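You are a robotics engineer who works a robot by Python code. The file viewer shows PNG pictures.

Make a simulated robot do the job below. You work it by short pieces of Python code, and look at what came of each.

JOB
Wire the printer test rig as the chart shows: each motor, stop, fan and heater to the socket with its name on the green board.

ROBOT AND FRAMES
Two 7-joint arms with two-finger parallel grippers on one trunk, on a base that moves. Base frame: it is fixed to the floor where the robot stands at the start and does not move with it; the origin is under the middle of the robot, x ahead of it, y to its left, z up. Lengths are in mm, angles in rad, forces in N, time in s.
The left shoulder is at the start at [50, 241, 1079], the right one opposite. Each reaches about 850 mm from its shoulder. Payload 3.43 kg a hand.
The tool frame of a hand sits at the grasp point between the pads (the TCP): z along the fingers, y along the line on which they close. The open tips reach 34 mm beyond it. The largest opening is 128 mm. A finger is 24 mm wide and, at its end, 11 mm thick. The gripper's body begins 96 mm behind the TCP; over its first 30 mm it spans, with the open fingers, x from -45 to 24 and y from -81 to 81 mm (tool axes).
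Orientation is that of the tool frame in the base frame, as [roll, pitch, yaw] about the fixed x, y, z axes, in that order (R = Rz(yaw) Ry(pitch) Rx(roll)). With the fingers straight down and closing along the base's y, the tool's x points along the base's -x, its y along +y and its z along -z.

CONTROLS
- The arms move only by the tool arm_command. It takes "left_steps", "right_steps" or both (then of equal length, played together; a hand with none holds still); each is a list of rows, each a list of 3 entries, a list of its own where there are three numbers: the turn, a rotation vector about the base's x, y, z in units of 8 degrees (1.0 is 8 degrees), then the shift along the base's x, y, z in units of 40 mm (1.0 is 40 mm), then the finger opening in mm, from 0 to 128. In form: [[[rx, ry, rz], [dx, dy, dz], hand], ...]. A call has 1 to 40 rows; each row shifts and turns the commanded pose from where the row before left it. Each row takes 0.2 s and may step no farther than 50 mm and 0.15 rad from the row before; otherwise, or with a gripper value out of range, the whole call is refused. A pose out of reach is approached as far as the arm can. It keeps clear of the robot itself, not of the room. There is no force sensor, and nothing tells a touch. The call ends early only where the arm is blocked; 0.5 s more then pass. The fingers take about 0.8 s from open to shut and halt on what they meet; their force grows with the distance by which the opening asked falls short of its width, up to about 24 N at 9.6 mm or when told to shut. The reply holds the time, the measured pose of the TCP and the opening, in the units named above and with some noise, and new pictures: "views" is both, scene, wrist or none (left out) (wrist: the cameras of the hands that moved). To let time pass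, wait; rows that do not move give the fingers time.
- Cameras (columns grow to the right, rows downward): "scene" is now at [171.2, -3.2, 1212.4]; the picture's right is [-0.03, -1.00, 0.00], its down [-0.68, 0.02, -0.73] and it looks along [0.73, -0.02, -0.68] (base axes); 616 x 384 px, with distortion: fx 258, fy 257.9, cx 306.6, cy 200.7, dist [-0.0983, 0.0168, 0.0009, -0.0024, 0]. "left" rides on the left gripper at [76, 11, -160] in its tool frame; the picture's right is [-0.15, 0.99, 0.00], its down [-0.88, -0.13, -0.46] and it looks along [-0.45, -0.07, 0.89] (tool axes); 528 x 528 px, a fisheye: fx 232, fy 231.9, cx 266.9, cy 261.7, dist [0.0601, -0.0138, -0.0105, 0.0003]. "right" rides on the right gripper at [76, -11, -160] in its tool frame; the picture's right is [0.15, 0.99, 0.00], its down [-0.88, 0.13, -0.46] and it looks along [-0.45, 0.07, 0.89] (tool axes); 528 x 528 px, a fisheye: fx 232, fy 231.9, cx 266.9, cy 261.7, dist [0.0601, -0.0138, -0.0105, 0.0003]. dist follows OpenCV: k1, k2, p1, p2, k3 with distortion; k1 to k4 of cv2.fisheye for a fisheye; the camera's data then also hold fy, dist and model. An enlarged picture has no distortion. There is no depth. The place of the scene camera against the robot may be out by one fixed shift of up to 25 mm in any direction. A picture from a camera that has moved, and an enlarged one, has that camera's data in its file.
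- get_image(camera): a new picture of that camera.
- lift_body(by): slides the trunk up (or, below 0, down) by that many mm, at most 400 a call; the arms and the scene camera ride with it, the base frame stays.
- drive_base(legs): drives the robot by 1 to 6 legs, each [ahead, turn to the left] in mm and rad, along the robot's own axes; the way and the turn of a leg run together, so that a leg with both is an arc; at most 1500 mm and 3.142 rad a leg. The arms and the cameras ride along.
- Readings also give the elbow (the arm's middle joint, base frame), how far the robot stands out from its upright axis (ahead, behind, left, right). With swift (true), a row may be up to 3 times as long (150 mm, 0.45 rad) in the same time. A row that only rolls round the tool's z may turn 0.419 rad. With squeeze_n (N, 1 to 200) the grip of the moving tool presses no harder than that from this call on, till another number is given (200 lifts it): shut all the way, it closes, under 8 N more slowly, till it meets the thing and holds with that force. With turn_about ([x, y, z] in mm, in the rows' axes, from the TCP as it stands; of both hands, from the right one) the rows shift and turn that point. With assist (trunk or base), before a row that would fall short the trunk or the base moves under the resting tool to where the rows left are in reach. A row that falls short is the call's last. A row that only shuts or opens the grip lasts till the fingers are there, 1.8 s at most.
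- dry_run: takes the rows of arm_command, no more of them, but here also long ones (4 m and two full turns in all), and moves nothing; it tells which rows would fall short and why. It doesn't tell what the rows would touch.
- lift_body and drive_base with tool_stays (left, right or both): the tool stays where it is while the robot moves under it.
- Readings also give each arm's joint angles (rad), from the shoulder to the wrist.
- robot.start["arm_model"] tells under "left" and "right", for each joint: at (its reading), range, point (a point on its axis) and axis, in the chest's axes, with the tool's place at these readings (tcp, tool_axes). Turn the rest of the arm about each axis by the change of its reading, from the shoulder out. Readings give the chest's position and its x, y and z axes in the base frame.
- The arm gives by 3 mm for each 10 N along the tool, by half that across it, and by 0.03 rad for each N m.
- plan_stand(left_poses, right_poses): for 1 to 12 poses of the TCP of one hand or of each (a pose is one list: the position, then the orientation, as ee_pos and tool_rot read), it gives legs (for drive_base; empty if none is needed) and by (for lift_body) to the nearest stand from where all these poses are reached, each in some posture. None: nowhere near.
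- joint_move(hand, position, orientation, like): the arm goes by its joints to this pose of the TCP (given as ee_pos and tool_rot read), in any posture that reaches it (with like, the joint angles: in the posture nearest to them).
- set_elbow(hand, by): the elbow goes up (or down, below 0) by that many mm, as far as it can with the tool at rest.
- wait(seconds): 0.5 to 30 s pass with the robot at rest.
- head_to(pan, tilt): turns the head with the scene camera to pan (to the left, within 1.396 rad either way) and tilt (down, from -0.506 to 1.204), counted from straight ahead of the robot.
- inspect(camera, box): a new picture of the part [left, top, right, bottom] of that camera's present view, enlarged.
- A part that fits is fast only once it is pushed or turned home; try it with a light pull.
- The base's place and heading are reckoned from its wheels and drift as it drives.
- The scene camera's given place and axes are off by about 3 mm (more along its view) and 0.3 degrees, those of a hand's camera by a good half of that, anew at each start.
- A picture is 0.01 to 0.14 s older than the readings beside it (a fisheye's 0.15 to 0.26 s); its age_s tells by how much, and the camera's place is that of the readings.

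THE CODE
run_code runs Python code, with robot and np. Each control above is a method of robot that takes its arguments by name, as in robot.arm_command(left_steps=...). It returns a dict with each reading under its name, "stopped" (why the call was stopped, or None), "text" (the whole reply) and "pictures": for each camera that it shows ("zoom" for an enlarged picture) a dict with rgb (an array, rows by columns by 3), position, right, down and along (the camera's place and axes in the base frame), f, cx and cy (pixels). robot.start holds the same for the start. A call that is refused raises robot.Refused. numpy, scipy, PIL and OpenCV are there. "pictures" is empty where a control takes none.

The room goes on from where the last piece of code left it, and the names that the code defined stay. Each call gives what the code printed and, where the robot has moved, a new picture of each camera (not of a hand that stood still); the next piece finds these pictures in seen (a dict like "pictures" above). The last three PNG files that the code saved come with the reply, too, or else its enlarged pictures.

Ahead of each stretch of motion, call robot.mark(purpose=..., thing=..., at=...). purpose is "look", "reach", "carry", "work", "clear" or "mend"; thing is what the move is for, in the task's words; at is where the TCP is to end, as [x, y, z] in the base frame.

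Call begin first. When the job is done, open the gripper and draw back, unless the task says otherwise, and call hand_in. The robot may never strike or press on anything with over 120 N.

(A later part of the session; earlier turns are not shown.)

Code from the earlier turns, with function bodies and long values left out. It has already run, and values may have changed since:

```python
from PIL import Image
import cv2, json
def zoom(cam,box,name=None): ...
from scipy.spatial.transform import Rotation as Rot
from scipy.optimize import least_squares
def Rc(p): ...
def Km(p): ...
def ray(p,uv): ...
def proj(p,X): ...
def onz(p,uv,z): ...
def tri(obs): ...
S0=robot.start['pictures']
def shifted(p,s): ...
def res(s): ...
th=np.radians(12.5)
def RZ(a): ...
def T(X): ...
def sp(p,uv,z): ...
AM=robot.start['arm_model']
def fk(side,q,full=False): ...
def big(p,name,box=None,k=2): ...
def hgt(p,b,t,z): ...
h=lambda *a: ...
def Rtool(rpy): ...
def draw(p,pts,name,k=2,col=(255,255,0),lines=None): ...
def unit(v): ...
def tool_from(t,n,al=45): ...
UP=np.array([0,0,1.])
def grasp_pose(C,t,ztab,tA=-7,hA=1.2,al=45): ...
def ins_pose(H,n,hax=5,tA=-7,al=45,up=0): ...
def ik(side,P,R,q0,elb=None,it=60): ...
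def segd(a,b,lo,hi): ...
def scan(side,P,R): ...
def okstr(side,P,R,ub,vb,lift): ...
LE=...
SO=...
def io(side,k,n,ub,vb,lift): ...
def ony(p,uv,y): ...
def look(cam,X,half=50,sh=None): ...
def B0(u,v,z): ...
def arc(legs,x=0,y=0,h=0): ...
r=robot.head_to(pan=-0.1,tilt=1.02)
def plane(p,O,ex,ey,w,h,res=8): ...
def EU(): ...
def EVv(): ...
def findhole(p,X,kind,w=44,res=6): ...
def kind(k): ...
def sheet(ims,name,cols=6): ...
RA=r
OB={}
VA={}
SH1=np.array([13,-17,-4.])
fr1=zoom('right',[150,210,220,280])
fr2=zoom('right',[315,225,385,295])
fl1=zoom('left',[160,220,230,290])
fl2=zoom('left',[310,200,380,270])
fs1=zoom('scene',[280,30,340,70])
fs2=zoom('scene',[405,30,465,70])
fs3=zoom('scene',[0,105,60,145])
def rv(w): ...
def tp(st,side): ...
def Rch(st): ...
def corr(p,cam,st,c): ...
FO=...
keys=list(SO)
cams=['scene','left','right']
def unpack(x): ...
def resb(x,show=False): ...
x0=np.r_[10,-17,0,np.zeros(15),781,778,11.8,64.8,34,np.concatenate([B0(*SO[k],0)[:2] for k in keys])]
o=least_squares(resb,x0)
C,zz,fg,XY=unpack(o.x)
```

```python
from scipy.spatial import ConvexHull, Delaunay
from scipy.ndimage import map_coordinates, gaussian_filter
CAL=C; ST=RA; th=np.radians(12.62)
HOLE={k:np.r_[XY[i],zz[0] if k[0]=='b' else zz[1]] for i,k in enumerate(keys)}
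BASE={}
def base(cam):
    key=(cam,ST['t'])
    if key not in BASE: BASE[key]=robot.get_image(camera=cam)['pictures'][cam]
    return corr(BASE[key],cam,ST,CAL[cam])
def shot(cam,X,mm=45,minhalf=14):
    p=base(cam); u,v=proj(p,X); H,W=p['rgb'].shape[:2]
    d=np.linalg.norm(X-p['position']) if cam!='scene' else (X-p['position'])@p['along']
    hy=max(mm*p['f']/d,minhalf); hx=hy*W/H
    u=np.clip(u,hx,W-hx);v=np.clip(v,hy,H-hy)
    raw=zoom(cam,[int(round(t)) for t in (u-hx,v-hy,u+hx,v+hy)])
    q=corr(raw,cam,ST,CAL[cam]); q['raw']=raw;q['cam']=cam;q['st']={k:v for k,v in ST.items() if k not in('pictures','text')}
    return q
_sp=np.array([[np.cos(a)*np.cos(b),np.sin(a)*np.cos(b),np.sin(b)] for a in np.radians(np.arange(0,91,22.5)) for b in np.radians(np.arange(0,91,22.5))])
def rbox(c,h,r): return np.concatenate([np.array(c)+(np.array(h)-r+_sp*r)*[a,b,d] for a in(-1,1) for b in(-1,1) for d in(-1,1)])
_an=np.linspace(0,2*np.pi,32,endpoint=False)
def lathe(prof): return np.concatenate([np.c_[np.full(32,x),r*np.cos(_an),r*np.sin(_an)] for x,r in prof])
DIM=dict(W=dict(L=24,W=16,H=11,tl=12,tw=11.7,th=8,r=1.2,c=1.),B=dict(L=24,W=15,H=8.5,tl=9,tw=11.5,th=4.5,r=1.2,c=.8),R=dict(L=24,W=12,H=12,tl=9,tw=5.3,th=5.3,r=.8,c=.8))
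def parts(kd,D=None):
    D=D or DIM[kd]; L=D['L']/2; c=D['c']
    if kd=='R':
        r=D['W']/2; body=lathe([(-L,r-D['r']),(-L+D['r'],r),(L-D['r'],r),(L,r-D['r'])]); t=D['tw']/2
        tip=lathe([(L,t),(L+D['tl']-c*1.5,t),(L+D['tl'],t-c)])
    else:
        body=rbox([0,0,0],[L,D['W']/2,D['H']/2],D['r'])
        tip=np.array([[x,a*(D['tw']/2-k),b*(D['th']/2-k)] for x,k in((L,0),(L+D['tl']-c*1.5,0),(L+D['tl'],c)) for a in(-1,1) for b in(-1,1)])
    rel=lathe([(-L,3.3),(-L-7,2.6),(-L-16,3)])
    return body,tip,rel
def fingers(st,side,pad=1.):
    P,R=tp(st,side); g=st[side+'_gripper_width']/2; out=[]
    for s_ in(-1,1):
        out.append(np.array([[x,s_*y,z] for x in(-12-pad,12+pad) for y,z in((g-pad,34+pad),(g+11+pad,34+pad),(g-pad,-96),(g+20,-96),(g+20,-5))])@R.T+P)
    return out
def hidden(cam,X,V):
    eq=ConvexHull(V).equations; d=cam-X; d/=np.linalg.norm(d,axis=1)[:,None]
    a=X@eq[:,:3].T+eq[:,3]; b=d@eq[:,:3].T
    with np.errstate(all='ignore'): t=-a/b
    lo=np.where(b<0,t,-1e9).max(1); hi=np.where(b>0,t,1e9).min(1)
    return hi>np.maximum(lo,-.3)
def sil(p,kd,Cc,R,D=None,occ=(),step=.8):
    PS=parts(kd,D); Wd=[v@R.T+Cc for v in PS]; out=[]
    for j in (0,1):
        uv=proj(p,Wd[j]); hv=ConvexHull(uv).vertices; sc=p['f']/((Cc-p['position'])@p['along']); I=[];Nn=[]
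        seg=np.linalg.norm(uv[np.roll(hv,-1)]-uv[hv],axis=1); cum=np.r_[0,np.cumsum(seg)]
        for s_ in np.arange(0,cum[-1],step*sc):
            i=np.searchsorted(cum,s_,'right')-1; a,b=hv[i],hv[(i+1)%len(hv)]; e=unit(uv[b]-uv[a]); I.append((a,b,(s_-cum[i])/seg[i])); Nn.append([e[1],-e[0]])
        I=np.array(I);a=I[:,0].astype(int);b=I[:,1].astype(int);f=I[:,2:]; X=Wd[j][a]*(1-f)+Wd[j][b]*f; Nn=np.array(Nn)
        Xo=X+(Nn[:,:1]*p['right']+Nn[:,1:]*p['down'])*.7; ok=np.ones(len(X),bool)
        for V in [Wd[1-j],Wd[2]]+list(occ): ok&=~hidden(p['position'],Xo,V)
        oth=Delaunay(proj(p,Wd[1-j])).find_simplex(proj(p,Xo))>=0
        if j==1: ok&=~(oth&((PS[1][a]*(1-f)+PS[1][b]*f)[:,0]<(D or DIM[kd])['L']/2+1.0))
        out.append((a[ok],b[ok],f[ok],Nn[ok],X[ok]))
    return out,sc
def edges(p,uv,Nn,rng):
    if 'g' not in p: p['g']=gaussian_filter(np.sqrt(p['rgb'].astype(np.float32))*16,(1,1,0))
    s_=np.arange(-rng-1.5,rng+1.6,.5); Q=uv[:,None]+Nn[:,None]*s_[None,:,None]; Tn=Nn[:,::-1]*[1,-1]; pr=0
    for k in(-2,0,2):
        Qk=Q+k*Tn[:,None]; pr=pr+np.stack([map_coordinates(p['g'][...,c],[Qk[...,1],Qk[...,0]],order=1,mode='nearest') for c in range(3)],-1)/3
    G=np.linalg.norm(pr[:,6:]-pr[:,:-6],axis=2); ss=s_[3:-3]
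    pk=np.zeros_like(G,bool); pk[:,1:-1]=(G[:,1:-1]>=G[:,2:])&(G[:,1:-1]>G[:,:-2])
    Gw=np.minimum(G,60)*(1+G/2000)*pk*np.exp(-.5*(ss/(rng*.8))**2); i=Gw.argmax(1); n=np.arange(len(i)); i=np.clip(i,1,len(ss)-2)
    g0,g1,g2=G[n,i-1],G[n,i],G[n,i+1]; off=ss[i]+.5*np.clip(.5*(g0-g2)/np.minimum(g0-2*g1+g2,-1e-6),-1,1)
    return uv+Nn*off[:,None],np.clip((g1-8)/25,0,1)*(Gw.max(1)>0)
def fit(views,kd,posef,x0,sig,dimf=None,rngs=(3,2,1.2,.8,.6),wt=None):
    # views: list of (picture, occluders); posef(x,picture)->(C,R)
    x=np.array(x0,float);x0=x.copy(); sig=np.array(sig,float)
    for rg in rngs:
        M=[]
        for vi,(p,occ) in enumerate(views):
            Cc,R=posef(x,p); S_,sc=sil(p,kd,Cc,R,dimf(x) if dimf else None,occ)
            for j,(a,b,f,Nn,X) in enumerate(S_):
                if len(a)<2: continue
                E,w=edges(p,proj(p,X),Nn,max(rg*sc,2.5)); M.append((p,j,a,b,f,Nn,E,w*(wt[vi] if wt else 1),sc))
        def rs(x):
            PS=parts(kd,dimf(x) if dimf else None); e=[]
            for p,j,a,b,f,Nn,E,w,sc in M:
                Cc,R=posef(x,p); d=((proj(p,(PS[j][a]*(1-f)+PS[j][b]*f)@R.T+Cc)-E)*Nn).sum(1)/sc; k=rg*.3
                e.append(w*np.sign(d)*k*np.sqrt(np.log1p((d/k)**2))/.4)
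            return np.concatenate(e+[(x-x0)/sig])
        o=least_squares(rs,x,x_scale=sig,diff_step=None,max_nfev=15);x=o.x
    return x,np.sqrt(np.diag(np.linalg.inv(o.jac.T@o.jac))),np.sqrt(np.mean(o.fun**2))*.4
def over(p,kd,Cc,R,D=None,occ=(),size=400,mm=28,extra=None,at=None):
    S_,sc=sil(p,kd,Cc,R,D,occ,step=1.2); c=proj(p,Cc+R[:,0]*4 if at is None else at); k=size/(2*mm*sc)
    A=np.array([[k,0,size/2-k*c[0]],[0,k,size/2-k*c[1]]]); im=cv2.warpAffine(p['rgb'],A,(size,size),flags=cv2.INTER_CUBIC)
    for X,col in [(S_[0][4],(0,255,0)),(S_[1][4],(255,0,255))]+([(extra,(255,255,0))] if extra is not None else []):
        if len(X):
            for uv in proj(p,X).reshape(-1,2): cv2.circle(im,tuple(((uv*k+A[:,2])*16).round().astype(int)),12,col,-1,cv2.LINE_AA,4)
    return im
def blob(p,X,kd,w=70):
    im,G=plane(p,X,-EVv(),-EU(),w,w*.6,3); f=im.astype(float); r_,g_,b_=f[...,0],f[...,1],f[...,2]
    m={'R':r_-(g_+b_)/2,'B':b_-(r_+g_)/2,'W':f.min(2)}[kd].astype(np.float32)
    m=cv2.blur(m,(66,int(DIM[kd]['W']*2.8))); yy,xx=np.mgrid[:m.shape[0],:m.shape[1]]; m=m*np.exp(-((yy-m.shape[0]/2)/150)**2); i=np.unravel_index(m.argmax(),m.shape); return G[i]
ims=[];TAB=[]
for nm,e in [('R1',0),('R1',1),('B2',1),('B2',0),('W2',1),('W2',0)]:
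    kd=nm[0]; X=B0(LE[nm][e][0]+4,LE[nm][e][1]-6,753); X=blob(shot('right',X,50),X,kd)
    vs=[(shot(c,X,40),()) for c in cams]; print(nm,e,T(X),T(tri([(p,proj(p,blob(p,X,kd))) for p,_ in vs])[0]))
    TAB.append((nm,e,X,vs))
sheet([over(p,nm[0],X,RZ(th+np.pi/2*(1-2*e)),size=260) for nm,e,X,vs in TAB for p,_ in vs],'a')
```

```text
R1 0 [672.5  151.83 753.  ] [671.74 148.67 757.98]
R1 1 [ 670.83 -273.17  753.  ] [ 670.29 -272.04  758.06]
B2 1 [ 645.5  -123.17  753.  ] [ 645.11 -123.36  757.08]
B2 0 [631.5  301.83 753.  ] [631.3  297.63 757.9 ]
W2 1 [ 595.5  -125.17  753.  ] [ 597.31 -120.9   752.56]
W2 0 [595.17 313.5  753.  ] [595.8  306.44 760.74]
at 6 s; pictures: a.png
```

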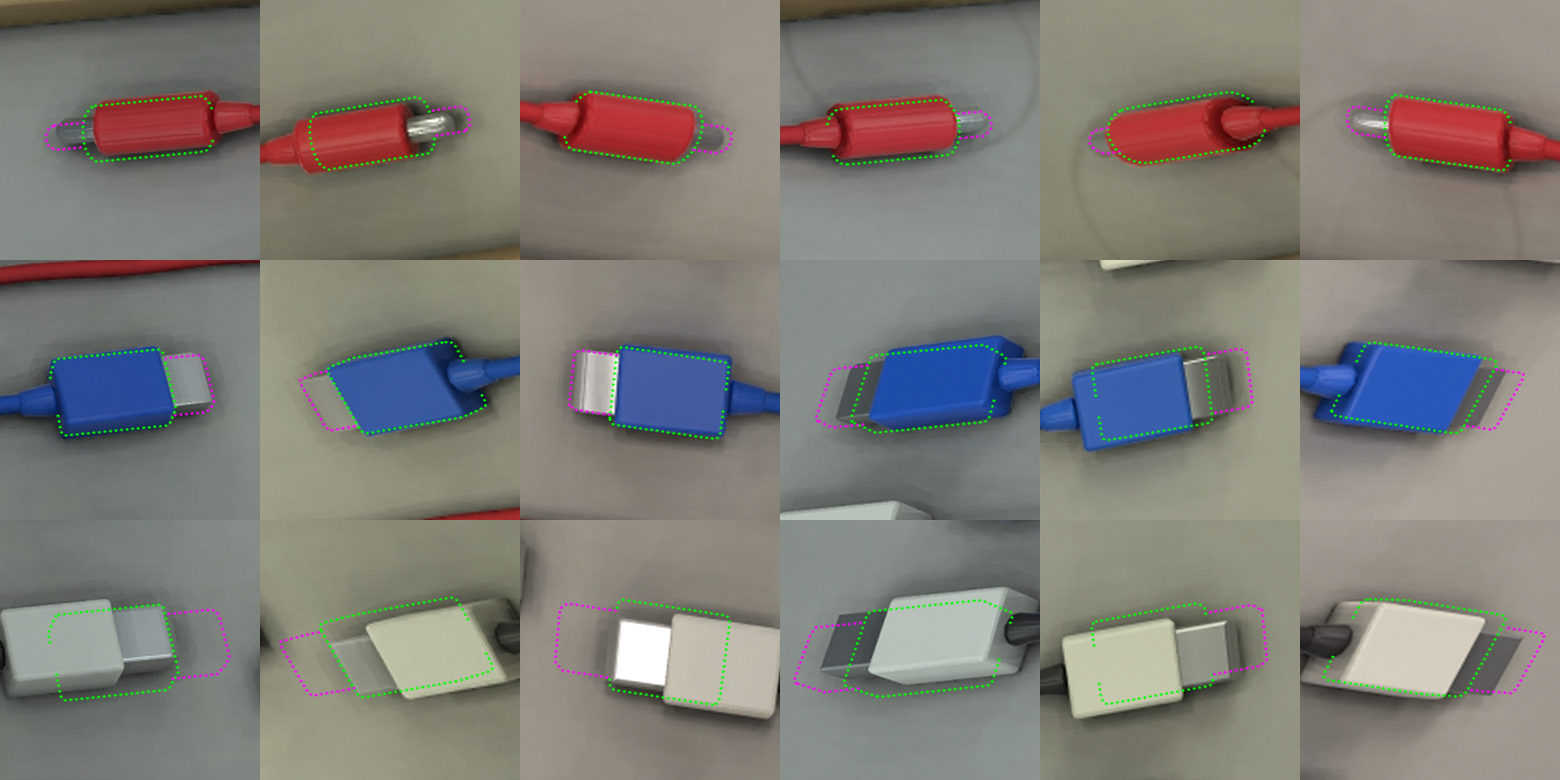

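```python
ini={('R1',0):(671.7,148.7,757),('R1',1):(670.3,-272,757),('B2',1):(645.3,-123.3,756),('B2',0):(631.3,297.6,756),('W2',1):(598,-112,757),('W2',0):(596,307,757)}
ims=[]
for nm,e,X,vs in TAB:
    kd=nm[0];D0=DIM[kd];ks=['L','W','H','tl','tw','th']
    def dimf(x):
        D=dict(D0,**dict(zip(ks,x[5:])))
        return D
    pf=lambda x,p:(x[:3],RZ(x[3])@rv([0,x[4],0]))
    x,sd,rms=fit(vs,kd,pf,np.r_[B0(*ini[nm,e]),th+np.pi/2*(1-2*e),0,[D0[k] for k in ks]],[3,3,3,.1,.03,1,1,1.5,1,.5,.5],dimf,rngs=(2,1.5,1,.8,.6))
    print(nm,e,T(x[:3]),np.degrees(x[3]-th).round(1),np.degrees(x[4]).round(1),x[5:],'ztab',round(x[2]-x[6 if kd=='R' else 7]/2,2),round(rms,2))
    ims+=[over(p,kd,*pf(x,p),dimf(x),size=260,mm=24) for p,_ in vs]
sheet(ims,'a')
```

```text
R1 0 [672.43 148.95 755.25] 89.6 -0.1 [23.98 11.65 12.    8.82  5.34  5.3 ] ztab 749.43 0.1
R1 1 [ 671.   -271.67  755.17] -90.1 0.0 [24.05 11.63 12.    8.82  5.27  5.3 ] ztab 749.35 0.1
B2 1 [ 645.05 -122.41  753.72] -88.2 0.0 [23.91 16.    8.77  8.93 11.7   4.64] ztab 749.33 0.09
B2 0 [632.   297.43 753.99] 91.7 0.3 [23.83 15.84  9.22  8.77 11.85  4.33] ztab 749.38 0.11
W2 1 [ 596.86 -113.27  755.59] -89.7 0.1 [23.87 16.08 11.23 11.   11.18  8.15] ztab 749.97 0.13
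W2 0 [596.5  306.52 755.92] 89.5 -0.4 [23.64 15.92 11.82 11.86 11.02  7.92] ztab 750.01 0.14
at 6 s; pictures: a.png
```

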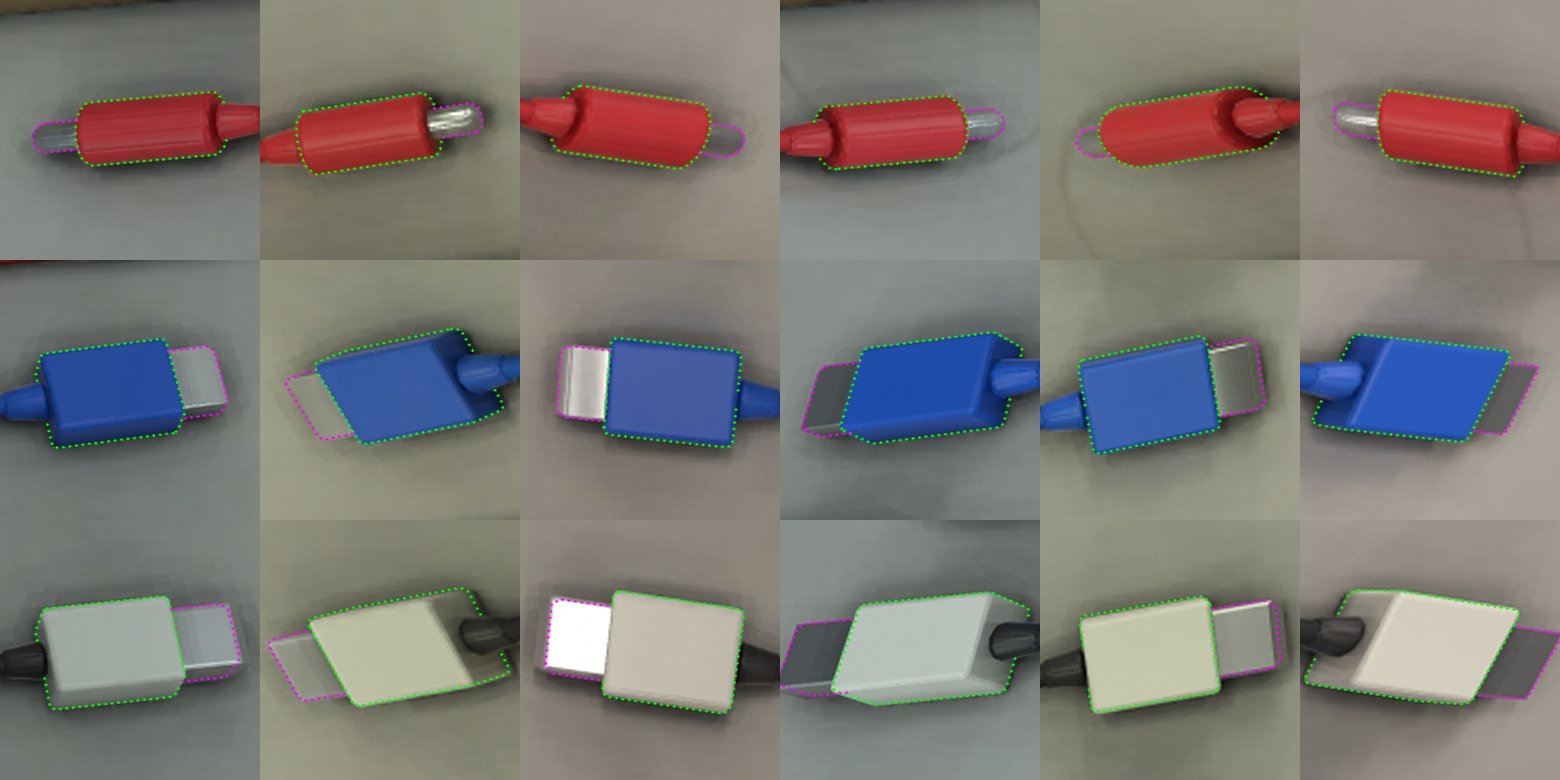

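```python
DIM['R'].update(W=11.65,H=11.65,tl=8.9,tw=5.35,th=5.35); DIM['B'].update(W=15.95,H=9,tl=8.9,tw=11.8,th=4.5); DIM['W'].update(W=16,H=11.9,tl=11.9,tw=11.2,th=8)
ZT=749.6; PL={}
def tabfit(nm,e,cs,X=None,size=200,rngs=(3,2,1.2,.8,.6),free=False):
    kd=nm[0]; X0,yw=PL[nm,e] if X is None else (X,th+np.pi/2*(1-2*e))
    oc=fingers(ST,'left')+fingers(ST,'right'); vs=[(shot(c,X0,34),oc) for c in cs]
    pf=lambda x,p:(x[:3],RZ(x[3]))
    x,sd,rms=fit(vs,kd,pf,np.r_[X0[:2],ZT+DIM[kd]['H']/2,yw],[4,4,2 if free else .02,.1],rngs=rngs)
    print(nm,e,cs,T(x[:3]),'yaw',np.degrees(x[3]-th).round(1),'zt',round(x[2]-DIM[kd]['H']/2,2),'rms',round(rms,2))
    return x,[over(p,kd,*pf(x,p),occ=oc,size=size,mm=24) for p,_ in vs]
g0=dict(R1=((672.4,149),(671,-271.7)),B2=((632,297.4),(645,-122.4)),W2=((596.5,306.5),(596.9,-113.3)),W3=((567,10),(565,-411)),B1=((536,306),(538,-108)),W1=((477,305),(488,-114)),W4=((588,-181),(593,-600)),R2=((524,-173),(525,-590)),B3=((487,-180),(481,-592)))
ims=[]
for nm in g0:
    for e in (0,1):
        x,im=tabfit(nm,e,['right'],B0(*g0[nm][e],755),rngs=(6,5,4,3,2,1.2,.8,.6)); PL[nm,e]=(x[:3],x[3]); ims+=im
sheet(ims,'a')
print('green',tri([(S0['left'],(410,132)),(S0['right'],(459,180))]),tri([(S0['left'],(500,137)),(S0['right'],(520,200))]))
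```

```text
R1 0 ['right'] [672.36 148.84 755.43] yaw 89.9 zt 749.6 rms 0.09
R1 1 ['right'] [ 670.97 -271.56  755.43] yaw -90.4 zt 749.6 rms 0.08
B2 0 ['right'] [631.98 297.19 754.1 ] yaw 91.7 zt 749.6 rms 0.11
B2 1 ['right'] [ 644.95 -122.43  754.1 ] yaw -88.1 zt 749.6 rms 0.07
W2 0 ['right'] [596.49 306.86 755.55] yaw 89.6 zt 749.6 rms 0.08
W2 1 ['right'] [ 596.8  -113.32  755.55] yaw -89.6 zt 749.6 rms 0.07
W3 0 ['right'] [562.26  10.14 755.55] yaw 89.9 zt 749.6 rms 0.1
W3 1 ['right'] [ 560.69 -410.67  755.55] yaw -89.9 zt 749.6 rms 0.09
B1 0 ['right'] [536.81 310.48 754.1 ] yaw 90.2 zt 749.6 rms 0.09
B1 1 ['right'] [ 536.51 -102.93  754.1 ] yaw -89.7 zt 749.6 rms 0.1
W1 0 ['right'] [473.47 305.04 755.55] yaw 86.0 zt 749.6 rms 0.1
W1 1 ['right'] [ 485.69 -115.6   755.55] yaw -95.5 zt 749.6 rms 0.1
W4 0 ['right'] [ 584.97 -182.71  755.55] yaw 89.9 zt 749.6 rms 0.08
W4 1 ['right'] [ 591.98 -594.53  755.55] yaw -96.2 zt 749.6 rms 0.1
R2 0 ['right'] [ 521.66 -168.23  755.43] yaw 89.9 zt 749.6 rms 0.11
R2 1 ['right'] [ 521.28 -589.66  755.42] yaw -90.1 zt 749.6 rms 0.13
B3 0 ['right'] [ 485.01 -175.97  754.1 ] yaw 88.9 zt 749.6 rms 0.09
B3 1 ['right'] [ 476.56 -590.81  754.1 ] yaw -88.6 zt 749.6 rms 0.16
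green (array([ 211.16, 1091.34,  -11.28]), array([1.3, 1.3])) (array([ 143.57, 1802.16,   84.05]), array([25.72, 25.72]))
at 6 s; pictures: a.png
```

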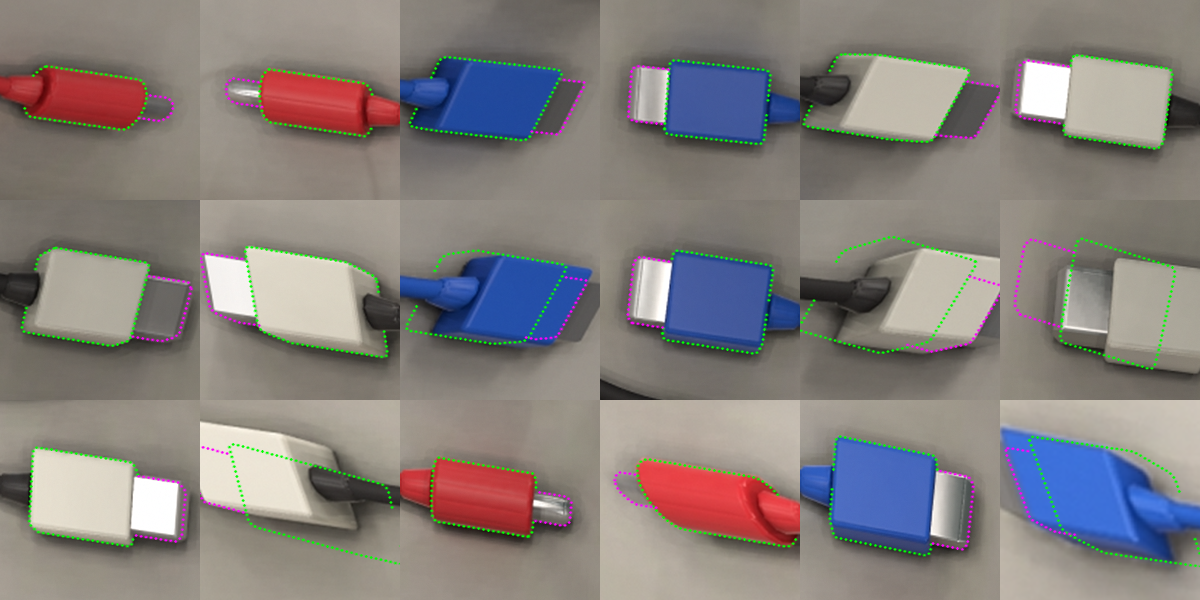

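```python
from scipy.interpolate import PchipInterpolator
from scipy.spatial.transform import Slerp
CMD={sd:[*tp(ST,sd),128.] for sd in ('left','right')}
def curve(start,wps,pivot=np.zeros(3)):
    W=[(0,*start)]+list(wps); ts=np.array([w[0] for w in W],float)
    Pp=np.array([w[1]+w[2]@pivot for w in W]); tt=np.r_[-1,ts,ts[-1]+1]
    pad=lambda A:np.concatenate([A[:1],A,A[-1:]])
    fp=PchipInterpolator(tt,pad(Pp)); Rs=Rot.from_matrix([w[2] for w in W]); ang=np.r_[0,np.cumsum((Rs[1:]*Rs[:-1].inv()).magnitude()+1e-6)]
    fa=PchipInterpolator(tt,pad(ang)); sl=Slerp(ang,Rs); gs=[w[3] for w in W]
    def f(t):
        t=min(t,ts[-1]); a=.45*float(fa(t))+.55*np.interp(t,ts,ang); R=sl(np.clip(a,0,ang[-1])).as_matrix()
        return fp(t)-R@pivot,R,gs[int(np.clip(np.searchsorted(ts,t-1e-6),1,len(ts)-1))]
    return f,ts[-1]
PIV=np.array([0,0,25.])
def plan(left=None,right=None,vmax=42,n=None,start=None):
    start=start or CMD; F={sd:curve(start[sd],w,PIV) for sd,w in(('left',left),('right',right)) if w}; Tm=max(v[1] for v in F.values())
    for N in range(n or 1,160):
        PS={sd:[f(Tm*i/N) for i in range(N+1)] for sd,(f,_) in F.items()}; rows={}; ok=True
        for sd,S_ in PS.items():
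            rows[sd]=[]
            for a,b in zip(S_[:-1],S_[1:]):
                w=Rot.from_matrix(b[1]@a[1].T).as_rotvec(); d=b[0]-a[0]
                if np.linalg.norm(w)>.146 or np.linalg.norm(d)>vmax: ok=False;break
                rows[sd].append([(w/np.radians(8)).tolist(),(d/40).tolist(),float(b[2])])
            if not ok: break
        if ok: return rows,PS
def dry(**k):
    rows,PS=plan(**k); r=robot.dry_run(**{sd+'_steps':v[:40] for sd,v in rows.items()}); print(len(list(rows.values())[0]),'rows:',r['text']); return r
def gp(nm,e,up=0,tA=-6.5,hA=1.2,back=0):
    Cc,yw=PL[nm,e]; t=np.array([np.cos(yw),np.sin(yw),0]); P,R=grasp_pose(Cc,t,ZT,tA,hA); return P+UP*up-t*back,R
P,R=gp('R1',1,up=30,back=5)
r=dry(right=[(1,P,R,24)]);print(r.keys())
```

```text
15 rows: right hand would fall short: row 12, 13, 14, 15 (row 12: joint 6, 7 at its end (1 is at the shoulder); short by 20.0 mm and 0.122 rad; another posture of the arm reaches the last pose; with assist the robot looks for a place from which the rows are in reach)
dict_keys(['stopped', 'text', 'right hand would fall short', 'pictures'])
at 6 s; pictures: scene
```

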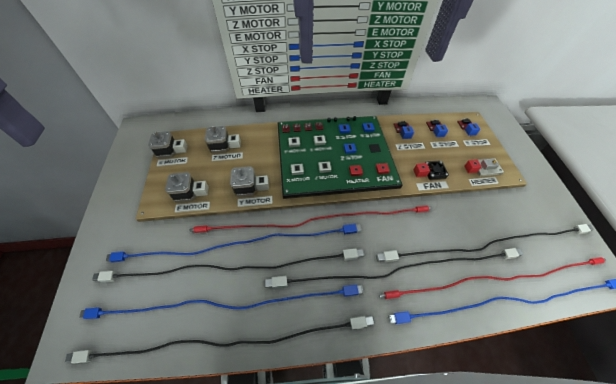

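```python
def tochest(P,R,st=None):
    st=st or ST; F=Rch(st); return F.T@(P-np.array(st['chest position'])),F.T@R
def iks(side,P,R,sw,seeds=None):
    S=np.array(AM[side]['point'][1]); W=P-R[:,2]*236; d=np.linalg.norm(W-S); e=(W-S)/d; a=(310.6**2-300.6**2+d*d)/(2*d); rr=np.sqrt(max(310.6**2-a*a,1))
    up=unit(UP-e*e[2]); o=np.cross(up,e)*(1 if side=='left' else -1); E=S+a*e+rr*(o*np.cos(np.radians(sw))+up*np.sin(np.radians(sw)))
    out=[]; m=np.array([1,1,-1,1,-1,1,1]) if side=='left' else 1
    for sd_ in seeds or [np.array([1.7,.4,-1.5,1.4,j5,j6,j7])*m for j5,j6 in((-1.2,1.5),(1.5,-1.5)) for j7 in(-1.5,1.5)]:
        q,er,_,pts=ik(side,P,R,sd_,E); q=(q+np.pi)%(2*np.pi)-np.pi
        if er<2 and q[3]>0 and q[1]<1.57 and not any(abs(q-z).max()<.2 for z in out): out.append(q)
    return out
def ip(k,n,kd,up=0):
    P,R=ins_pose(HOLE[k],n*EVv(),DIM[kd]['H']/2,-6.5,up=up); return P,R
for sd,nm,(P,R) in [('right','R1',gp('R1',1)),('right','pF',ip('pF',-1,'R')),('right','B2',gp('B2',1)),('right','pZS',ip('pZS',-1,'B')),('right','bE',ip('bE',-1,'W')),('left','R1',gp('R1',0)),('left','bF',ip('bF',1,'R')),('left','B2',gp('B2',0)),('left','bZS',ip('bZS',1,'B')),('left','pE',ip('pE',-1,'W'))]:
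    for sw in (10,35): print(sd,nm,sw,iks(sd,*tochest(P,R),sw))
```

```text
right R1 10 [array([ 1.49,  0.47, -1.91,  1.89, -1.85,  2.02,  3.02]), array([ 1.49,  0.47, -1.91,  1.89,  1.29, -2.02, -0.12])]
right R1 35 [array([ 1.82,  0.29, -2.3 ,  1.89, -1.59,  1.67,  3.08]), array([ 1.82,  0.29, -2.29,  1.89,  1.56, -1.67, -0.07])]
right pF 10 [array([ 1.45,  1.19, -1.71,  1.37, -0.75,  1.27,  1.5 ]), array([ 1.45,  1.19, -1.71,  1.37,  2.39, -1.27, -1.64])]
right pF 35 [array([ 1.98,  1.05, -2.54,  1.37, -0.32,  1.13,  1.24]), array([ 1.98,  1.05, -2.54,  1.37,  2.83, -1.13, -1.9 ])]
right B2 10 [array([ 1.49, -0.  , -1.9 ,  1.65, -1.63,  2.03, -3.08]), array([ 1.49, -0.  , -1.9 ,  1.65,  1.51, -2.03,  0.06])]
right B2 35 [array([ 1.77, -0.15, -2.19,  1.65, -1.35,  1.71, -3.1 ]), array([ 1.77, -0.15, -2.19,  1.65,  1.79, -1.71,  0.04])]
right pZS 10 [array([ 1.43,  0.73, -1.69,  0.59, -0.68,  1.54,  1.31]), array([ 1.43,  0.73, -1.69,  0.59,  2.46, -1.54, -1.83])]
right pZS 35 [array([ 1.58,  0.68, -2.21,  0.59, -0.25,  1.48,  1.2 ]), array([ 1.58,  0.68, -2.21,  0.59,  2.89, -1.48, -1.94])]
right bE 10 [array([ 1.5 ,  0.68, -1.77,  1.22, -0.74,  1.02,  1.77]), array([ 1.5 ,  0.68, -1.77,  1.22,  2.4 , -1.02, -1.37])]
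right bE 35 [array([ 1.77,  0.57, -2.3 ,  1.22, -0.23,  0.91,  1.5 ]), array([ 1.77,  0.57, -2.3 ,  1.22,  2.91, -0.91, -1.64])]
left R1 10 [array([ 1.49,  0.06, -1.89,  1.59, -1.66,  2.04, -3.14]), array([ 1.49,  0.06, -1.89,  1.59,  1.48, -2.04,  0.  ])]
left R1 35 [array([ 1.76, -0.08, -2.2 ,  1.59, -1.37,  1.72,  3.13]), array([ 1.76, -0.08, -2.2 ,  1.59,  1.78, -1.72, -0.01])]
left bF 10 [array([ 1.53,  0.11, -1.82,  1.37, -1.18,  0.58,  2.61]), array([ 1.53,  0.11, -1.82,  1.37,  1.96, -0.58, -0.53])]
left bF 35 [array([ 1.77, -0.  , -2.18,  1.37, -0.48,  0.37,  2.2 ]), array([ 1.77, -0.  , -2.18,  1.37,  2.66, -0.37, -0.94])]
left B2 10 [array([ 1.5 ,  0.55, -1.94,  2.06, -1.8 ,  2.03, -3.1 ]), array([ 1.5 ,  0.55, -1.94,  2.06,  1.34, -2.03,  0.04])]
left B2 35 [array([ 1.84,  0.35, -2.33,  2.06, -1.57,  1.65, -3.06]), array([ 1.84,  0.35, -2.33,  2.06,  1.57, -1.65,  0.08])]
left bZS 10 [array([ 1.52,  0.19, -1.81,  1.21, -0.94,  0.7 ,  2.27]), array([ 1.52,  0.19, -1.81,  1.21,  2.2 , -0.7 , -0.87])]
left bZS 35 [array([ 1.74,  0.09, -2.2 ,  1.21, -0.3 ,  0.55,  1.93]), array([ 1.74,  0.09, -2.2 ,  1.21,  2.84, -0.55, -1.22])]
left pE 10 [array([ 1.52,  0.02, -1.82,  1.3 , -1.77,  2.07, -0.3 ]), array([ 1.52,  0.02, -1.82,  1.3 ,  1.37, -2.07,  2.84])]
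left pE 35 [array([ 1.76, -0.09, -2.17,  1.3 , -1.42,  1.8 , -0.3 ]), array([ 1.76, -0.09, -2.17,  1.3 ,  1.72, -1.8 ,  2.85])]
at 6 s; pictures: none, as the robot has not moved
```

```python
def tool_from(t,n,al=45):
    a=np.radians(al); t=unit(t); n=unit(n-np.dot(n,t)*t)
    z=np.sin(a)*t-np.cos(a)*n; x=-(np.cos(a)*t+np.sin(a)*n)
    return np.array([x,np.cross(z,x),z]).T
CA=np.array([12,0,34.])
def grasp_pose(C,t,ztab,tA=-7,hA=1.2,al=45):
    R=tool_from(t,UP,al); A=np.array([C[0],C[1],ztab+hA])+unit(t)*tA
    return A-R@CA,R
def ins_pose(H,n,hax=5,tA=-7,al=45,up=0):
    R=tool_from(-UP,np.array(n,float),al); A=np.array(H,float)+UP*(12-tA+up)-unit(n)*(hax-1.2)
    return A-R@CA,R
ims=[]
for (nm,e),g in {('B1',0):(536.5,319),('W1',0):(475,317),('W1',1):(488,-105),('W4',1):(597,-606),('B3',1):(479,-598)}.items():
    x,im=tabfit(nm,e,['right'],B0(*g,755),rngs=(4,3,2,1.2,.8,.6)); PL[nm,e]=(x[:3],x[3]); ims+=im
sheet(ims,'a')
for sd,nm,(P,R) in [('right','R1',gp('R1',1)),('right','pF',ip('pF',-1,'R')),('left','R1',gp('R1',0)),('left','bF',ip('bF',1,'R')),('left','pX',ip('pX',-1,'W'))]:
    for sw in (35,): print(sd,nm,sw,iks(sd,*tochest(P,R),sw))
P,R=gp('R1',1,up=30,back=5);P1,R1_=gp('R1',1);P2,R2_=ip('pF',-1,'R',up=20)
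r=dry(right=[(1,P,R,24),(1.2,P1,R1_,24),(1.4,P,R,24),(2.4,P2,R2_,24)])
for nm in('B2','W2','B1'):
    P,R=gp(nm,1); r=dry(right=[(1,P,R,24)])
```

```text
B1 0 ['right'] [536.78 316.97 754.1 ] yaw 90.3 zt 749.6 rms 0.13
W1 0 ['right'] [473.26 314.6  755.55] yaw 91.5 zt 749.6 rms 0.11
W1 1 ['right'] [ 486.5  -105.2   755.55] yaw -87.8 zt 749.6 rms 0.08
W4 1 ['right'] [ 598.36 -603.98  755.55] yaw -89.8 zt 749.6 rms 0.06
B3 1 ['right'] [ 476.48 -597.16  754.1 ] yaw -91.1 zt 749.6 rms 0.14
right R1 35 [array([ 1.82,  0.29, -2.3 ,  1.89, -1.59,  1.67, -0.07]), array([ 1.82,  0.29, -2.29,  1.89,  1.56, -1.67,  3.08])]
right pF 35 [array([ 1.98,  1.05, -2.54,  1.37, -0.32,  1.13, -1.9 ]), array([ 1.98,  1.05, -2.54,  1.37,  2.83, -1.13,  1.24])]
left R1 35 [array([ 1.76, -0.08, -2.2 ,  1.59, -1.37,  1.72, -0.01]), array([ 1.76, -0.08, -2.2 ,  1.59,  1.78, -1.72,  3.13])]
left bF 35 [array([ 1.77, -0.  , -2.18,  1.37, -0.48,  0.37, -0.94]), array([ 1.77, -0.  , -2.18,  1.37,  2.66, -0.37,  2.2 ])]
left pX 35 [array([ 1.61, -0.11, -2.2 ,  0.73, -1.61,  1.76,  2.36]), array([ 1.61, -0.11, -2.2 ,  0.73,  1.53, -1.76, -0.78])]
35 rows: every row is in reach
15 rows: every row is in reach
15 rows: every row is in reach
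15 rows: every row is in reach
at 6 s; pictures: scene, a.png
```

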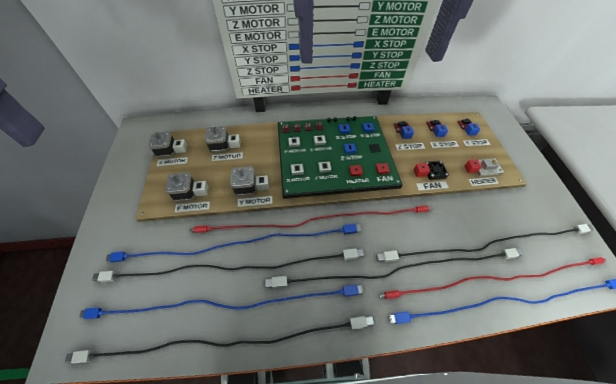

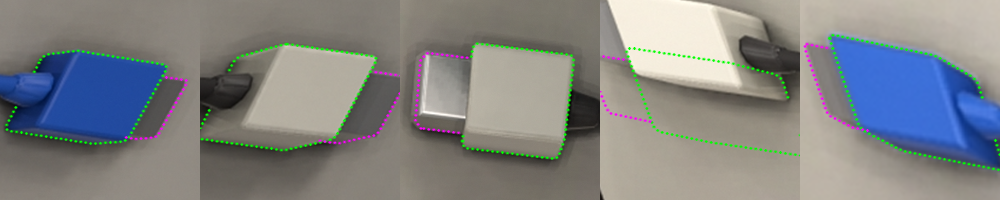

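```python
def upd(r):
    global ST
    ST={k:v for k,v in r.items() if k!='pictures'}
    if r['stopped']: print('STOPPED',r['stopped'])
def err(sd):
    P,R=tp(ST,sd); return T(P-CMD[sd][0]),T(Rot.from_matrix(R@CMD[sd][1].T).as_rotvec())*1000
def rep(*sds):
    for sd in sds or('left','right'):
        e=err(sd); print(sd,'at',T(tp(ST,sd)[0]).round(1),'err',e[0].round(2),'mrad',e[1].round(0),'w',ST[sd+'_gripper_width'],'q',np.array(ST[sd+'_joint angles']),'chest z',ST['chest position'][2])
def go(left=None,right=None,vmax=42,n=None,check=True,quiet=False,**kw):
    rows,PS=plan(left,right,vmax,n); N=len(list(rows.values())[0])
    for i in range(0,N,40):
        ch={sd+'_steps':v[i:i+40] for sd,v in rows.items()}
        if check:
            d=robot.dry_run(**ch)
            if 'every row' not in d['text']: print('NOT RUN',i,N,d['text']); return False
        r=robot.arm_command(**ch,**kw); upd(r)
        for sd in PS: CMD[sd]=list(PS[sd][min(N,i+40)])
        if r['stopped'] or 'short' in r['text']: print(r['text']); return False
    if not quiet: print(N,'rows');rep(*PS)
    return True
def mark(purpose,thing,P): robot.mark(purpose=purpose,thing=thing,at=[round(float(t),1) for t in P])
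P,R=gp('R1',1,up=28,back=4)
mark('reach','fan lead, right plug',gp('R1',1)[0])
go(right=[(1,P,R,24)]); print(ST['text'])
x,im=tabfit('R1',1,['right'],size=400); x2,im2=tabfit('R1',1,['scene'],size=400); x3,_=tabfit('R1',1,['scene','right'],free=True)
sheet(im+im2,'a')
```

```text
15 rows
right at [ 670.6 -246.4  810.2] err [-0.56 -0.86 -1.13] mrad [-3. -2.  2.] w 24.7 q [ 1.8   0.36 -2.17  1.92 -1.6   1.8  -0.08] chest z 1078.6
t: 9.8
left_ee_pos: [563.5, 410.2, 1062.5]
left_tool_rot: [-3.14, 0.0, -2.936]
left_gripper_width: 128.1
left_joint angles: [-0.227, 2.299, 0.672, 1.97, -0.789, 1.574, -2.403]
left_elbow: [299.7, 548.0, 1286.8]
right_ee_pos: [708.2, -93.9, 810.2]
right_tool_rot: [3.139, 0.788, 1.785]
right_gripper_width: 24.7
right_joint angles: [1.799, 0.36, -2.173, 1.923, -1.602, 1.798, -0.08]
right_elbow: [682.9, -185.3, 1134.1]
right joints allow a turn about the tool's z of: [2.967, -2.793]
trunk travel left (down, up): [-250.0, 151.0]
robot x, y, heading: [281.7, 72.6, 0.204]
stands out: [448.0, 280.0, 539.0, 402.0]
chest position: [281.8, 72.6, 1078.6]
chest axes: [[0.9788, 0.2048, 0.0], [-0.2048, 0.9788, 0.0001], [0.0, -0.0001, 1.0]]
head pan, tilt: [-0.099, 1.019]
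R1 1 ['right'] [ 670.47 -271.55  755.42] yaw -91.6 zt 749.6 rms 0.07
R1 1 ['scene'] [ 670.72 -271.4   755.42] yaw -89.9 zt 749.6 rms 0.05
R1 1 ['scene', 'right'] [ 670.45 -271.43  755.42] yaw -91.4 zt 749.6 rms 0.07
at 10 s; pictures: scene, right, a.png
```

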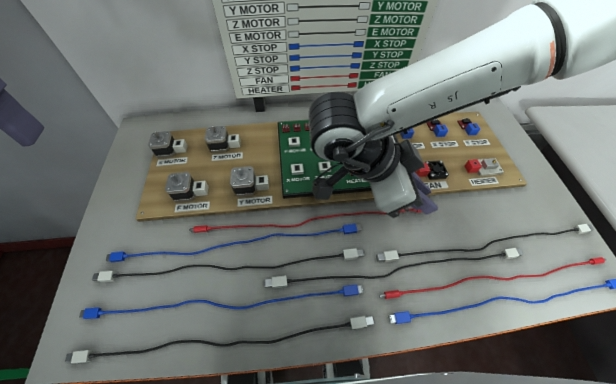

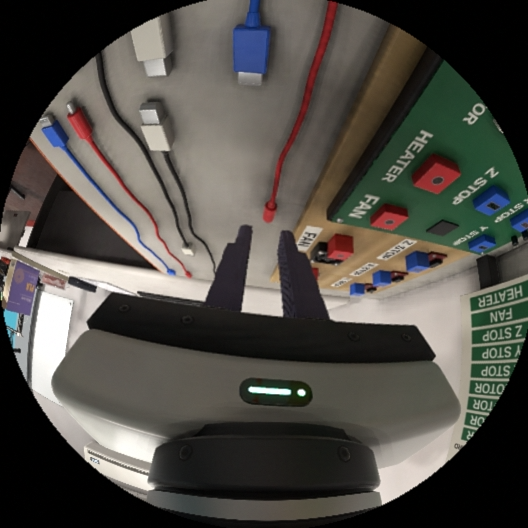

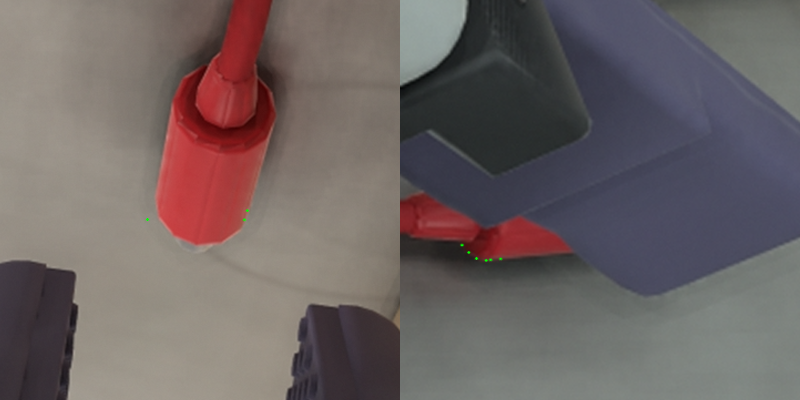

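```python
def hidden(cam,X,V):
    eq=ConvexHull(V).equations; d=cam-X; L=np.linalg.norm(d,axis=1); d=d/L[:,None]
    a=X@eq[:,:3].T+eq[:,3]; b=d@eq[:,:3].T
    with np.errstate(all='ignore'): t=-a/b
    lo=np.where(b<0,t,-1e9).max(1); hi=np.minimum(np.where(b>0,t,1e9).min(1),L)
    return hi>np.maximum(lo,-.3)
def corners(st,sd):
    P,R=tp(st,sd); g=st[sd+'_gripper_width']/2+.93
    return np.array([[a*11.72,b*g,34.1] for a in(1,-1) for b in(-1,1)])@R.T+P
x,im=tabfit('R1',1,['right'],size=500)
p=shot('right',tp(ST,'right')[0]+tp(ST,'right')[1]@[6,0,34],30)
sheet(im+[over(p,'R',x[:3],RZ(x[3]),size=500,extra=corners(ST,'right'),at=corners(ST,'right').mean(0),mm=22)],'a')
```

```text
R1 1 ['right'] [ 670.7  -264.56  755.42] yaw -90.3 zt 749.6 rms 0.14
at 10 s; pictures: a.png
```

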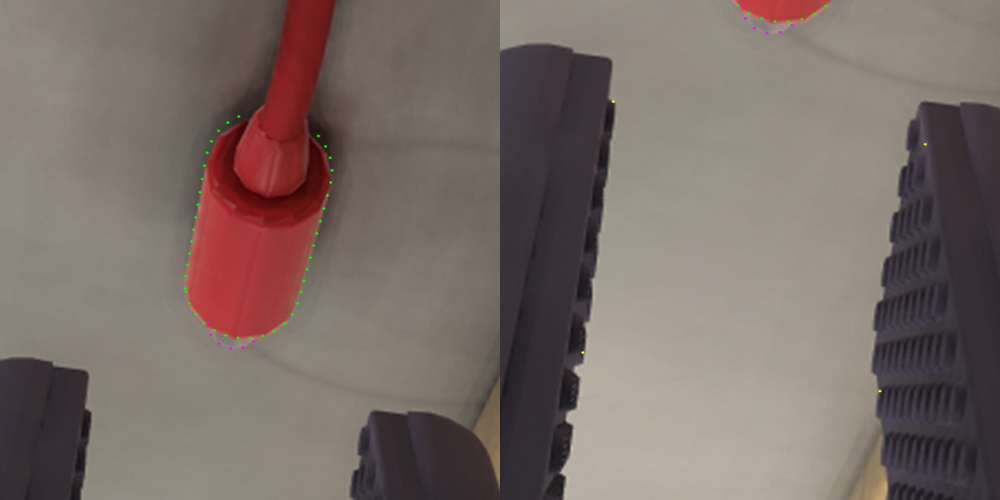

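```python
def rel(p,st,sd):
    P,R=tp(st,sd); return R.T@(p['position']-P),(R.T@Rc(p))
for nm,p,st in [('start',S0['right'],robot.start),('A',VA['right','bY'],RA),('now',BASE['right',ST['t']],ST)]:
    a,b=rel(p,st,'right'); print(nm,a,b[:,2].round(4).tolist(),b[:,0].round(4).tolist(),'fk-read',Rch(st)@fk('right',st['right_joint angles'])[0]+st['chest position']-tp(st,'right')[0])
for nm,p,st in [('start',S0['left'],robot.start),('A',VA['left','bY'],RA)]:
    a,b=rel(p,st,'left'); print(nm,a,b[:,2].round(4).tolist(),b[:,0].round(4).tolist())
print(CAL['right'],BASE['right',ST['t']]['age_s'])
```

```text
start [  75.82  -10.8  -157.77] [-0.4528, 0.0653, 0.8892] [0.1464, 0.9892, 0.0019] fk-read [2.64 0.87 0.22]
A [  73.95   -9.9  -158.69] [-0.4507, 0.0652, 0.8903] [0.1487, 0.9889, 0.0029] fk-read [ 0.39  0.19 -0.16]
now [  76.76  -10.59 -157.58] [-0.449, 0.0652, 0.8911] [0.1468, 0.9892, 0.0016] fk-read [ 0.06 -0.4  -0.28]
start [  78.1    12.06 -159.19] [-0.4501, -0.0673, 0.8904] [-0.1449, 0.9894, 0.0016]
A [  75.41   11.39 -160.02] [-0.4501, -0.0656, 0.8905] [-0.1467, 0.9892, -0.0013]
[ 3.62 -0.12 -3.51 -0.    0.    0.  ] 0.243
at 10 s; pictures: none, as the robot has not moved
```

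```python
MNT={}
for sd in('left','right'):
    b=corr(BASE[sd,RA['t']],sd,RA,CAL[sd]) if (sd,RA['t']) in BASE else None
    MNT[sd]=rel(b,RA,sd) if b else None; print(sd,MNT[sd] and MNT[sd][0])
print(list(BASE))
for sd in('left','right'):
    print(sd,'cam in chest: start',Rch(robot.start).T@(S0[sd]['position']-S0['scene']['position']),' start-chest',S0[sd]['position']-robot.start['chest position'],'A',Rch(RA).T@(VA[sd,'bY']['position']-RA['chest position']))
    print('   tcp',tochest(*tp(robot.start,sd),robot.start)[0],tochest(*tp(RA,sd),RA)[0],'fk',fk(sd,robot.start[sd+'_joint angles'])[0],fk(sd,RA[sd+'_joint angles'])[0])
print(np.linalg.norm(S0['left']['position']-S0['right']['position']),np.linalg.norm(VA['left','bY']['position']-VA['right','bY']['position']))
print(np.linalg.norm(tp(robot.start,'left')[0]-tp(robot.start,'right')[0]),np.linalg.norm(tp(RA,'left')[0]-tp(RA,'right')[0]))
for c in ('left','scene'):
    print(c,VA[c,'bY']['position'],robot.get_image(camera=c)['pictures'][c]['position'])
```

```text
left [  76.75   12.71 -160.22]
right [  77.57  -10.03 -162.2 ]
[('right', 6.4), ('scene', 6.4), ('left', 6.4), ('right', 9.8), ('scene', 9.8)]
left cam in chest: start [ 96.59 288.3   10.9 ]  start-chest [266.2 285.4 144. ] A [268.82 285.05 143.5 ]
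   tcp [344.57 273.06 -15.2 ] [344.25 273.53 -16.5 ] fk [345.05 273.32 -14.41] [345.71 273.17 -14.51]
right cam in chest: start [ 175.17 -129.78   17.7 ]  start-chest [ 345.2 -132.6  150.8] A [ 348.45 -130.7   152.  ]
   tcp [ 420.58 -121.92   -7.1 ] [ 422.55 -120.5    -6.6 ] fk [ 423.22 -121.05   -6.88] [ 422.97 -120.4    -6.76]
425.4541573424803 423.3935403380642
402.3040889675371 401.85850743763035
left [ 487.3  406.2 1222.5] [ 487.3  406.1 1222.5]
scene [ 431.5   95.  1187.6] [ 431.5   95.  1187.3]
at 10 s; pictures: none, as the robot has not moved
```

```python
NOMM={}
for sd,sg in(('left',1),('right',-1)):
    al=unit([-76,-11.2*sg,150]); rt=unit([-.147*sg,.989,0]); rt=unit(rt-al*(rt@al)); NOMM[sd]=(np.array([76,11.2*sg,-160.]),np.array([rt,np.cross(al,rt),al]).T)
def rawbase(cam):
    key=(cam,ST['t'])
    if key not in BASE: BASE[key]=robot.get_image(camera=cam)['pictures'][cam]
    return BASE[key]
def three(sd,st=None,b=None):
    st=st or ST; b=b or rawbase(sd); P1,R1=tp(st,sd); R2=Rc(b)@NOMM[sd][1].T; R2=R2
    P3,R3=fk(sd,st[sd+'_joint angles']); F=Rch(st); P3=F@P3+st['chest position']; R3=F@R3
    R=Rot.from_matrix([R1,R2,R3]).mean().as_matrix(); P2=b['position']-R@NOMM[sd][0]
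    return np.array([P1,P2,P3]),R
OFF=np.zeros(3)
def est(sd):
    Ps,R=three(sd); return Ps.mean(0)+OFF,R
def put(p,P,R):
    q=dict(p); q['position']=P+R@p['tpos']; M=R@p['tR']; q['right'],q['down'],q['along']=M.T; q['tool']=(P,R); return q
def attach(raw,sd):
    q=dict(raw); q['tpos']=MNT[sd][0]; q['tR']=MNT[sd][1]@Rc(rawbase(sd)).T@Rc(raw); return put(q,*est(sd))
def base(cam): return corr(rawbase(cam),cam,ST,CAL[cam]) if cam=='scene' else attach(rawbase(cam),cam)
def shot(cam,X,mm=45,minhalf=14):
    p=base(cam); u,v=proj(p,X); H,W=p['rgb'].shape[:2]
    d=np.linalg.norm(X-p['position']) if cam!='scene' else (X-p['position'])@p['along']
    hy=max(mm*p['f']/d,minhalf); hx=hy*W/H
    u=np.clip(u,hx,W-hx);v=np.clip(v,hy,H-hy)
    raw=zoom(cam,[int(round(t)) for t in (u-hx,v-hy,u+hx,v+hy)])
    q=corr(raw,cam,ST,CAL[cam]) if cam=='scene' else attach(raw,cam); q['cam']=cam
    return q
def fing(P,R,w,pad=1.):
    g=w/2
    return [np.array([[x,s_*y,z] for x in(-12-pad,12+pad) for y,z in((g-pad*.3,34+pad),(g+11+pad,34+pad),(g-pad*.3,-96),(g+20,-96),(g+20,-5))])@R.T+P for s_ in(-1,1)]
def fingers(st,sd): return fing(*est(sd),st[sd+'_gripper_width'])
def corners(st,sd):
    P,R=est(sd); g=st[sd+'_gripper_width']/2+.93
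    return np.array([[a*11.72,b*g,34.1] for a in(1,-1) for b in(-1,1)])@R.T+P
for sd in('left','right'):
    Ps,R=three(sd,RA,BASE[sd,6.4]); print(sd,'A',(Ps-tp(RA,sd)[0]).round(1).tolist(),Rot.from_matrix(R@tp(RA,sd)[1].T).as_rotvec()*1000)
Ps,R=three('right');print((Ps-CMD['right'][0]).round(1).tolist())
x,im=tabfit('R1',1,['right'],size=500)
p=shot('right',corners(ST,'right').mean(0),30)
sheet(im+[over(p,'R',x[:3],RZ(x[3]),size=500,extra=corners(ST,'right'),at=corners(ST,'right').mean(0),mm=22)],'a')
```

```text
left A [[0.0, 0.0, 0.0], [0.5, 0.4, 0.0], [1.5, -0.1, 2.0]] [0.84 0.22 0.06]
right A [[0.0, 0.0, 0.0], [1.7, 1.6, -1.3], [0.4, 0.2, -0.2]] [-1.17 -0.03  1.38]
[[-0.4, -1.0, -1.1], [0.2, -2.0, -3.5], [-0.3, -1.4, -1.4]]
R1 1 ['right'] [ 671.55 -270.88  755.42] yaw -90.6 zt 749.6 rms 0.12
at 10 s; pictures: a.png
```

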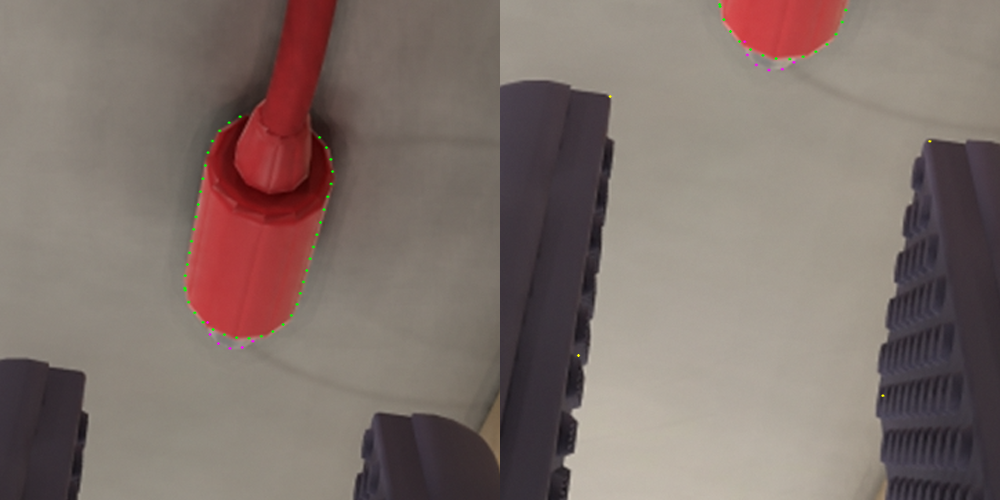

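```python
DONE=set(); POSE={}
_est=lambda sd:(lambda a:(a[0].mean(0)+OFF,a[1]))(three(sd))
def est(sd): return POSE.get((sd,ST['t'])) or _est(sd)
def holeobs(cam,ks=None,w=34,dmax=330,nmax=6,thr=.87,show=None):
    b=base(cam); out=[]; ims=[]
    for k in ks or sorted(HOLE,key=lambda k:np.linalg.norm(HOLE[k]-b['position'])):
        X=HOLE[k]; d=X-b['position']; L=np.linalg.norm(d)
        if k in DONE or (not ks and (L>dmax or d@b['along']/L<.5 or -d[2]/L<.3)): continue
        uv=proj(b,X); H,W=b['rgb'].shape[:2]
        if not(12<uv[0]<W-12 and 12<uv[1]<(H-12 if cam=='scene' else 320)): continue
        p=shot(cam,X,w*.75); C_,sc_,im=findhole(p,X,kind(k),w=w); ims.append(im)
        if sc_>thr: out.append((k,p,proj(p,C_),C_-X,sc_))
        if len(out)>=nmax: break
    if show and ims: sheet(ims,show)
    return out
def locate(sd,sig=.8,obs=None,**kw):
    POSE.pop((sd,ST['t']),None); ob=obs or holeobs(sd,**kw); P,R=_est(sd)
    def rs(x):
        e=[]
        for k,p,uv,_,_ in ob:
            q=put(p,P+x[:3],rv(x[3:]/1000)@R); e+=list((proj(q,HOLE[k])-uv)/q['f']*np.linalg.norm(HOLE[k]-q['position'])/.15)
        return np.r_[e,x[:3]/sig,x[3:]/1.5]
    o=least_squares(rs,np.zeros(6),loss='soft_l1',f_scale=2); POSE[sd,ST['t']]=(P+o.x[:3],rv(o.x[3:]/1000)@R)
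    print(' locate',sd,[k for k,*_ in ob],'d',T(o.x[:3]).round(2),T(o.x[3:]).round(1),'res',(np.abs(o.fun[:-6]).max()*.15).round(2) if ob else None)
    return o.x
locate('right',show='b')
x,im=tabfit('R1',1,['right'],size=300); print(T(est('right')[0]-CMD['right'][0]))
```

```text
locate right ['bH', 'bF', 'bZS', 'pF', 'bYS'] d [-0.6   1.31  1.09] [4.7 1.4 6.9] res 0.22
R1 1 ['right'] [ 671.09 -270.99  755.42] yaw -90.1 zt 749.6 rms 0.11
[-1.07 -0.07 -0.93]
at 10 s; pictures: b.png
```

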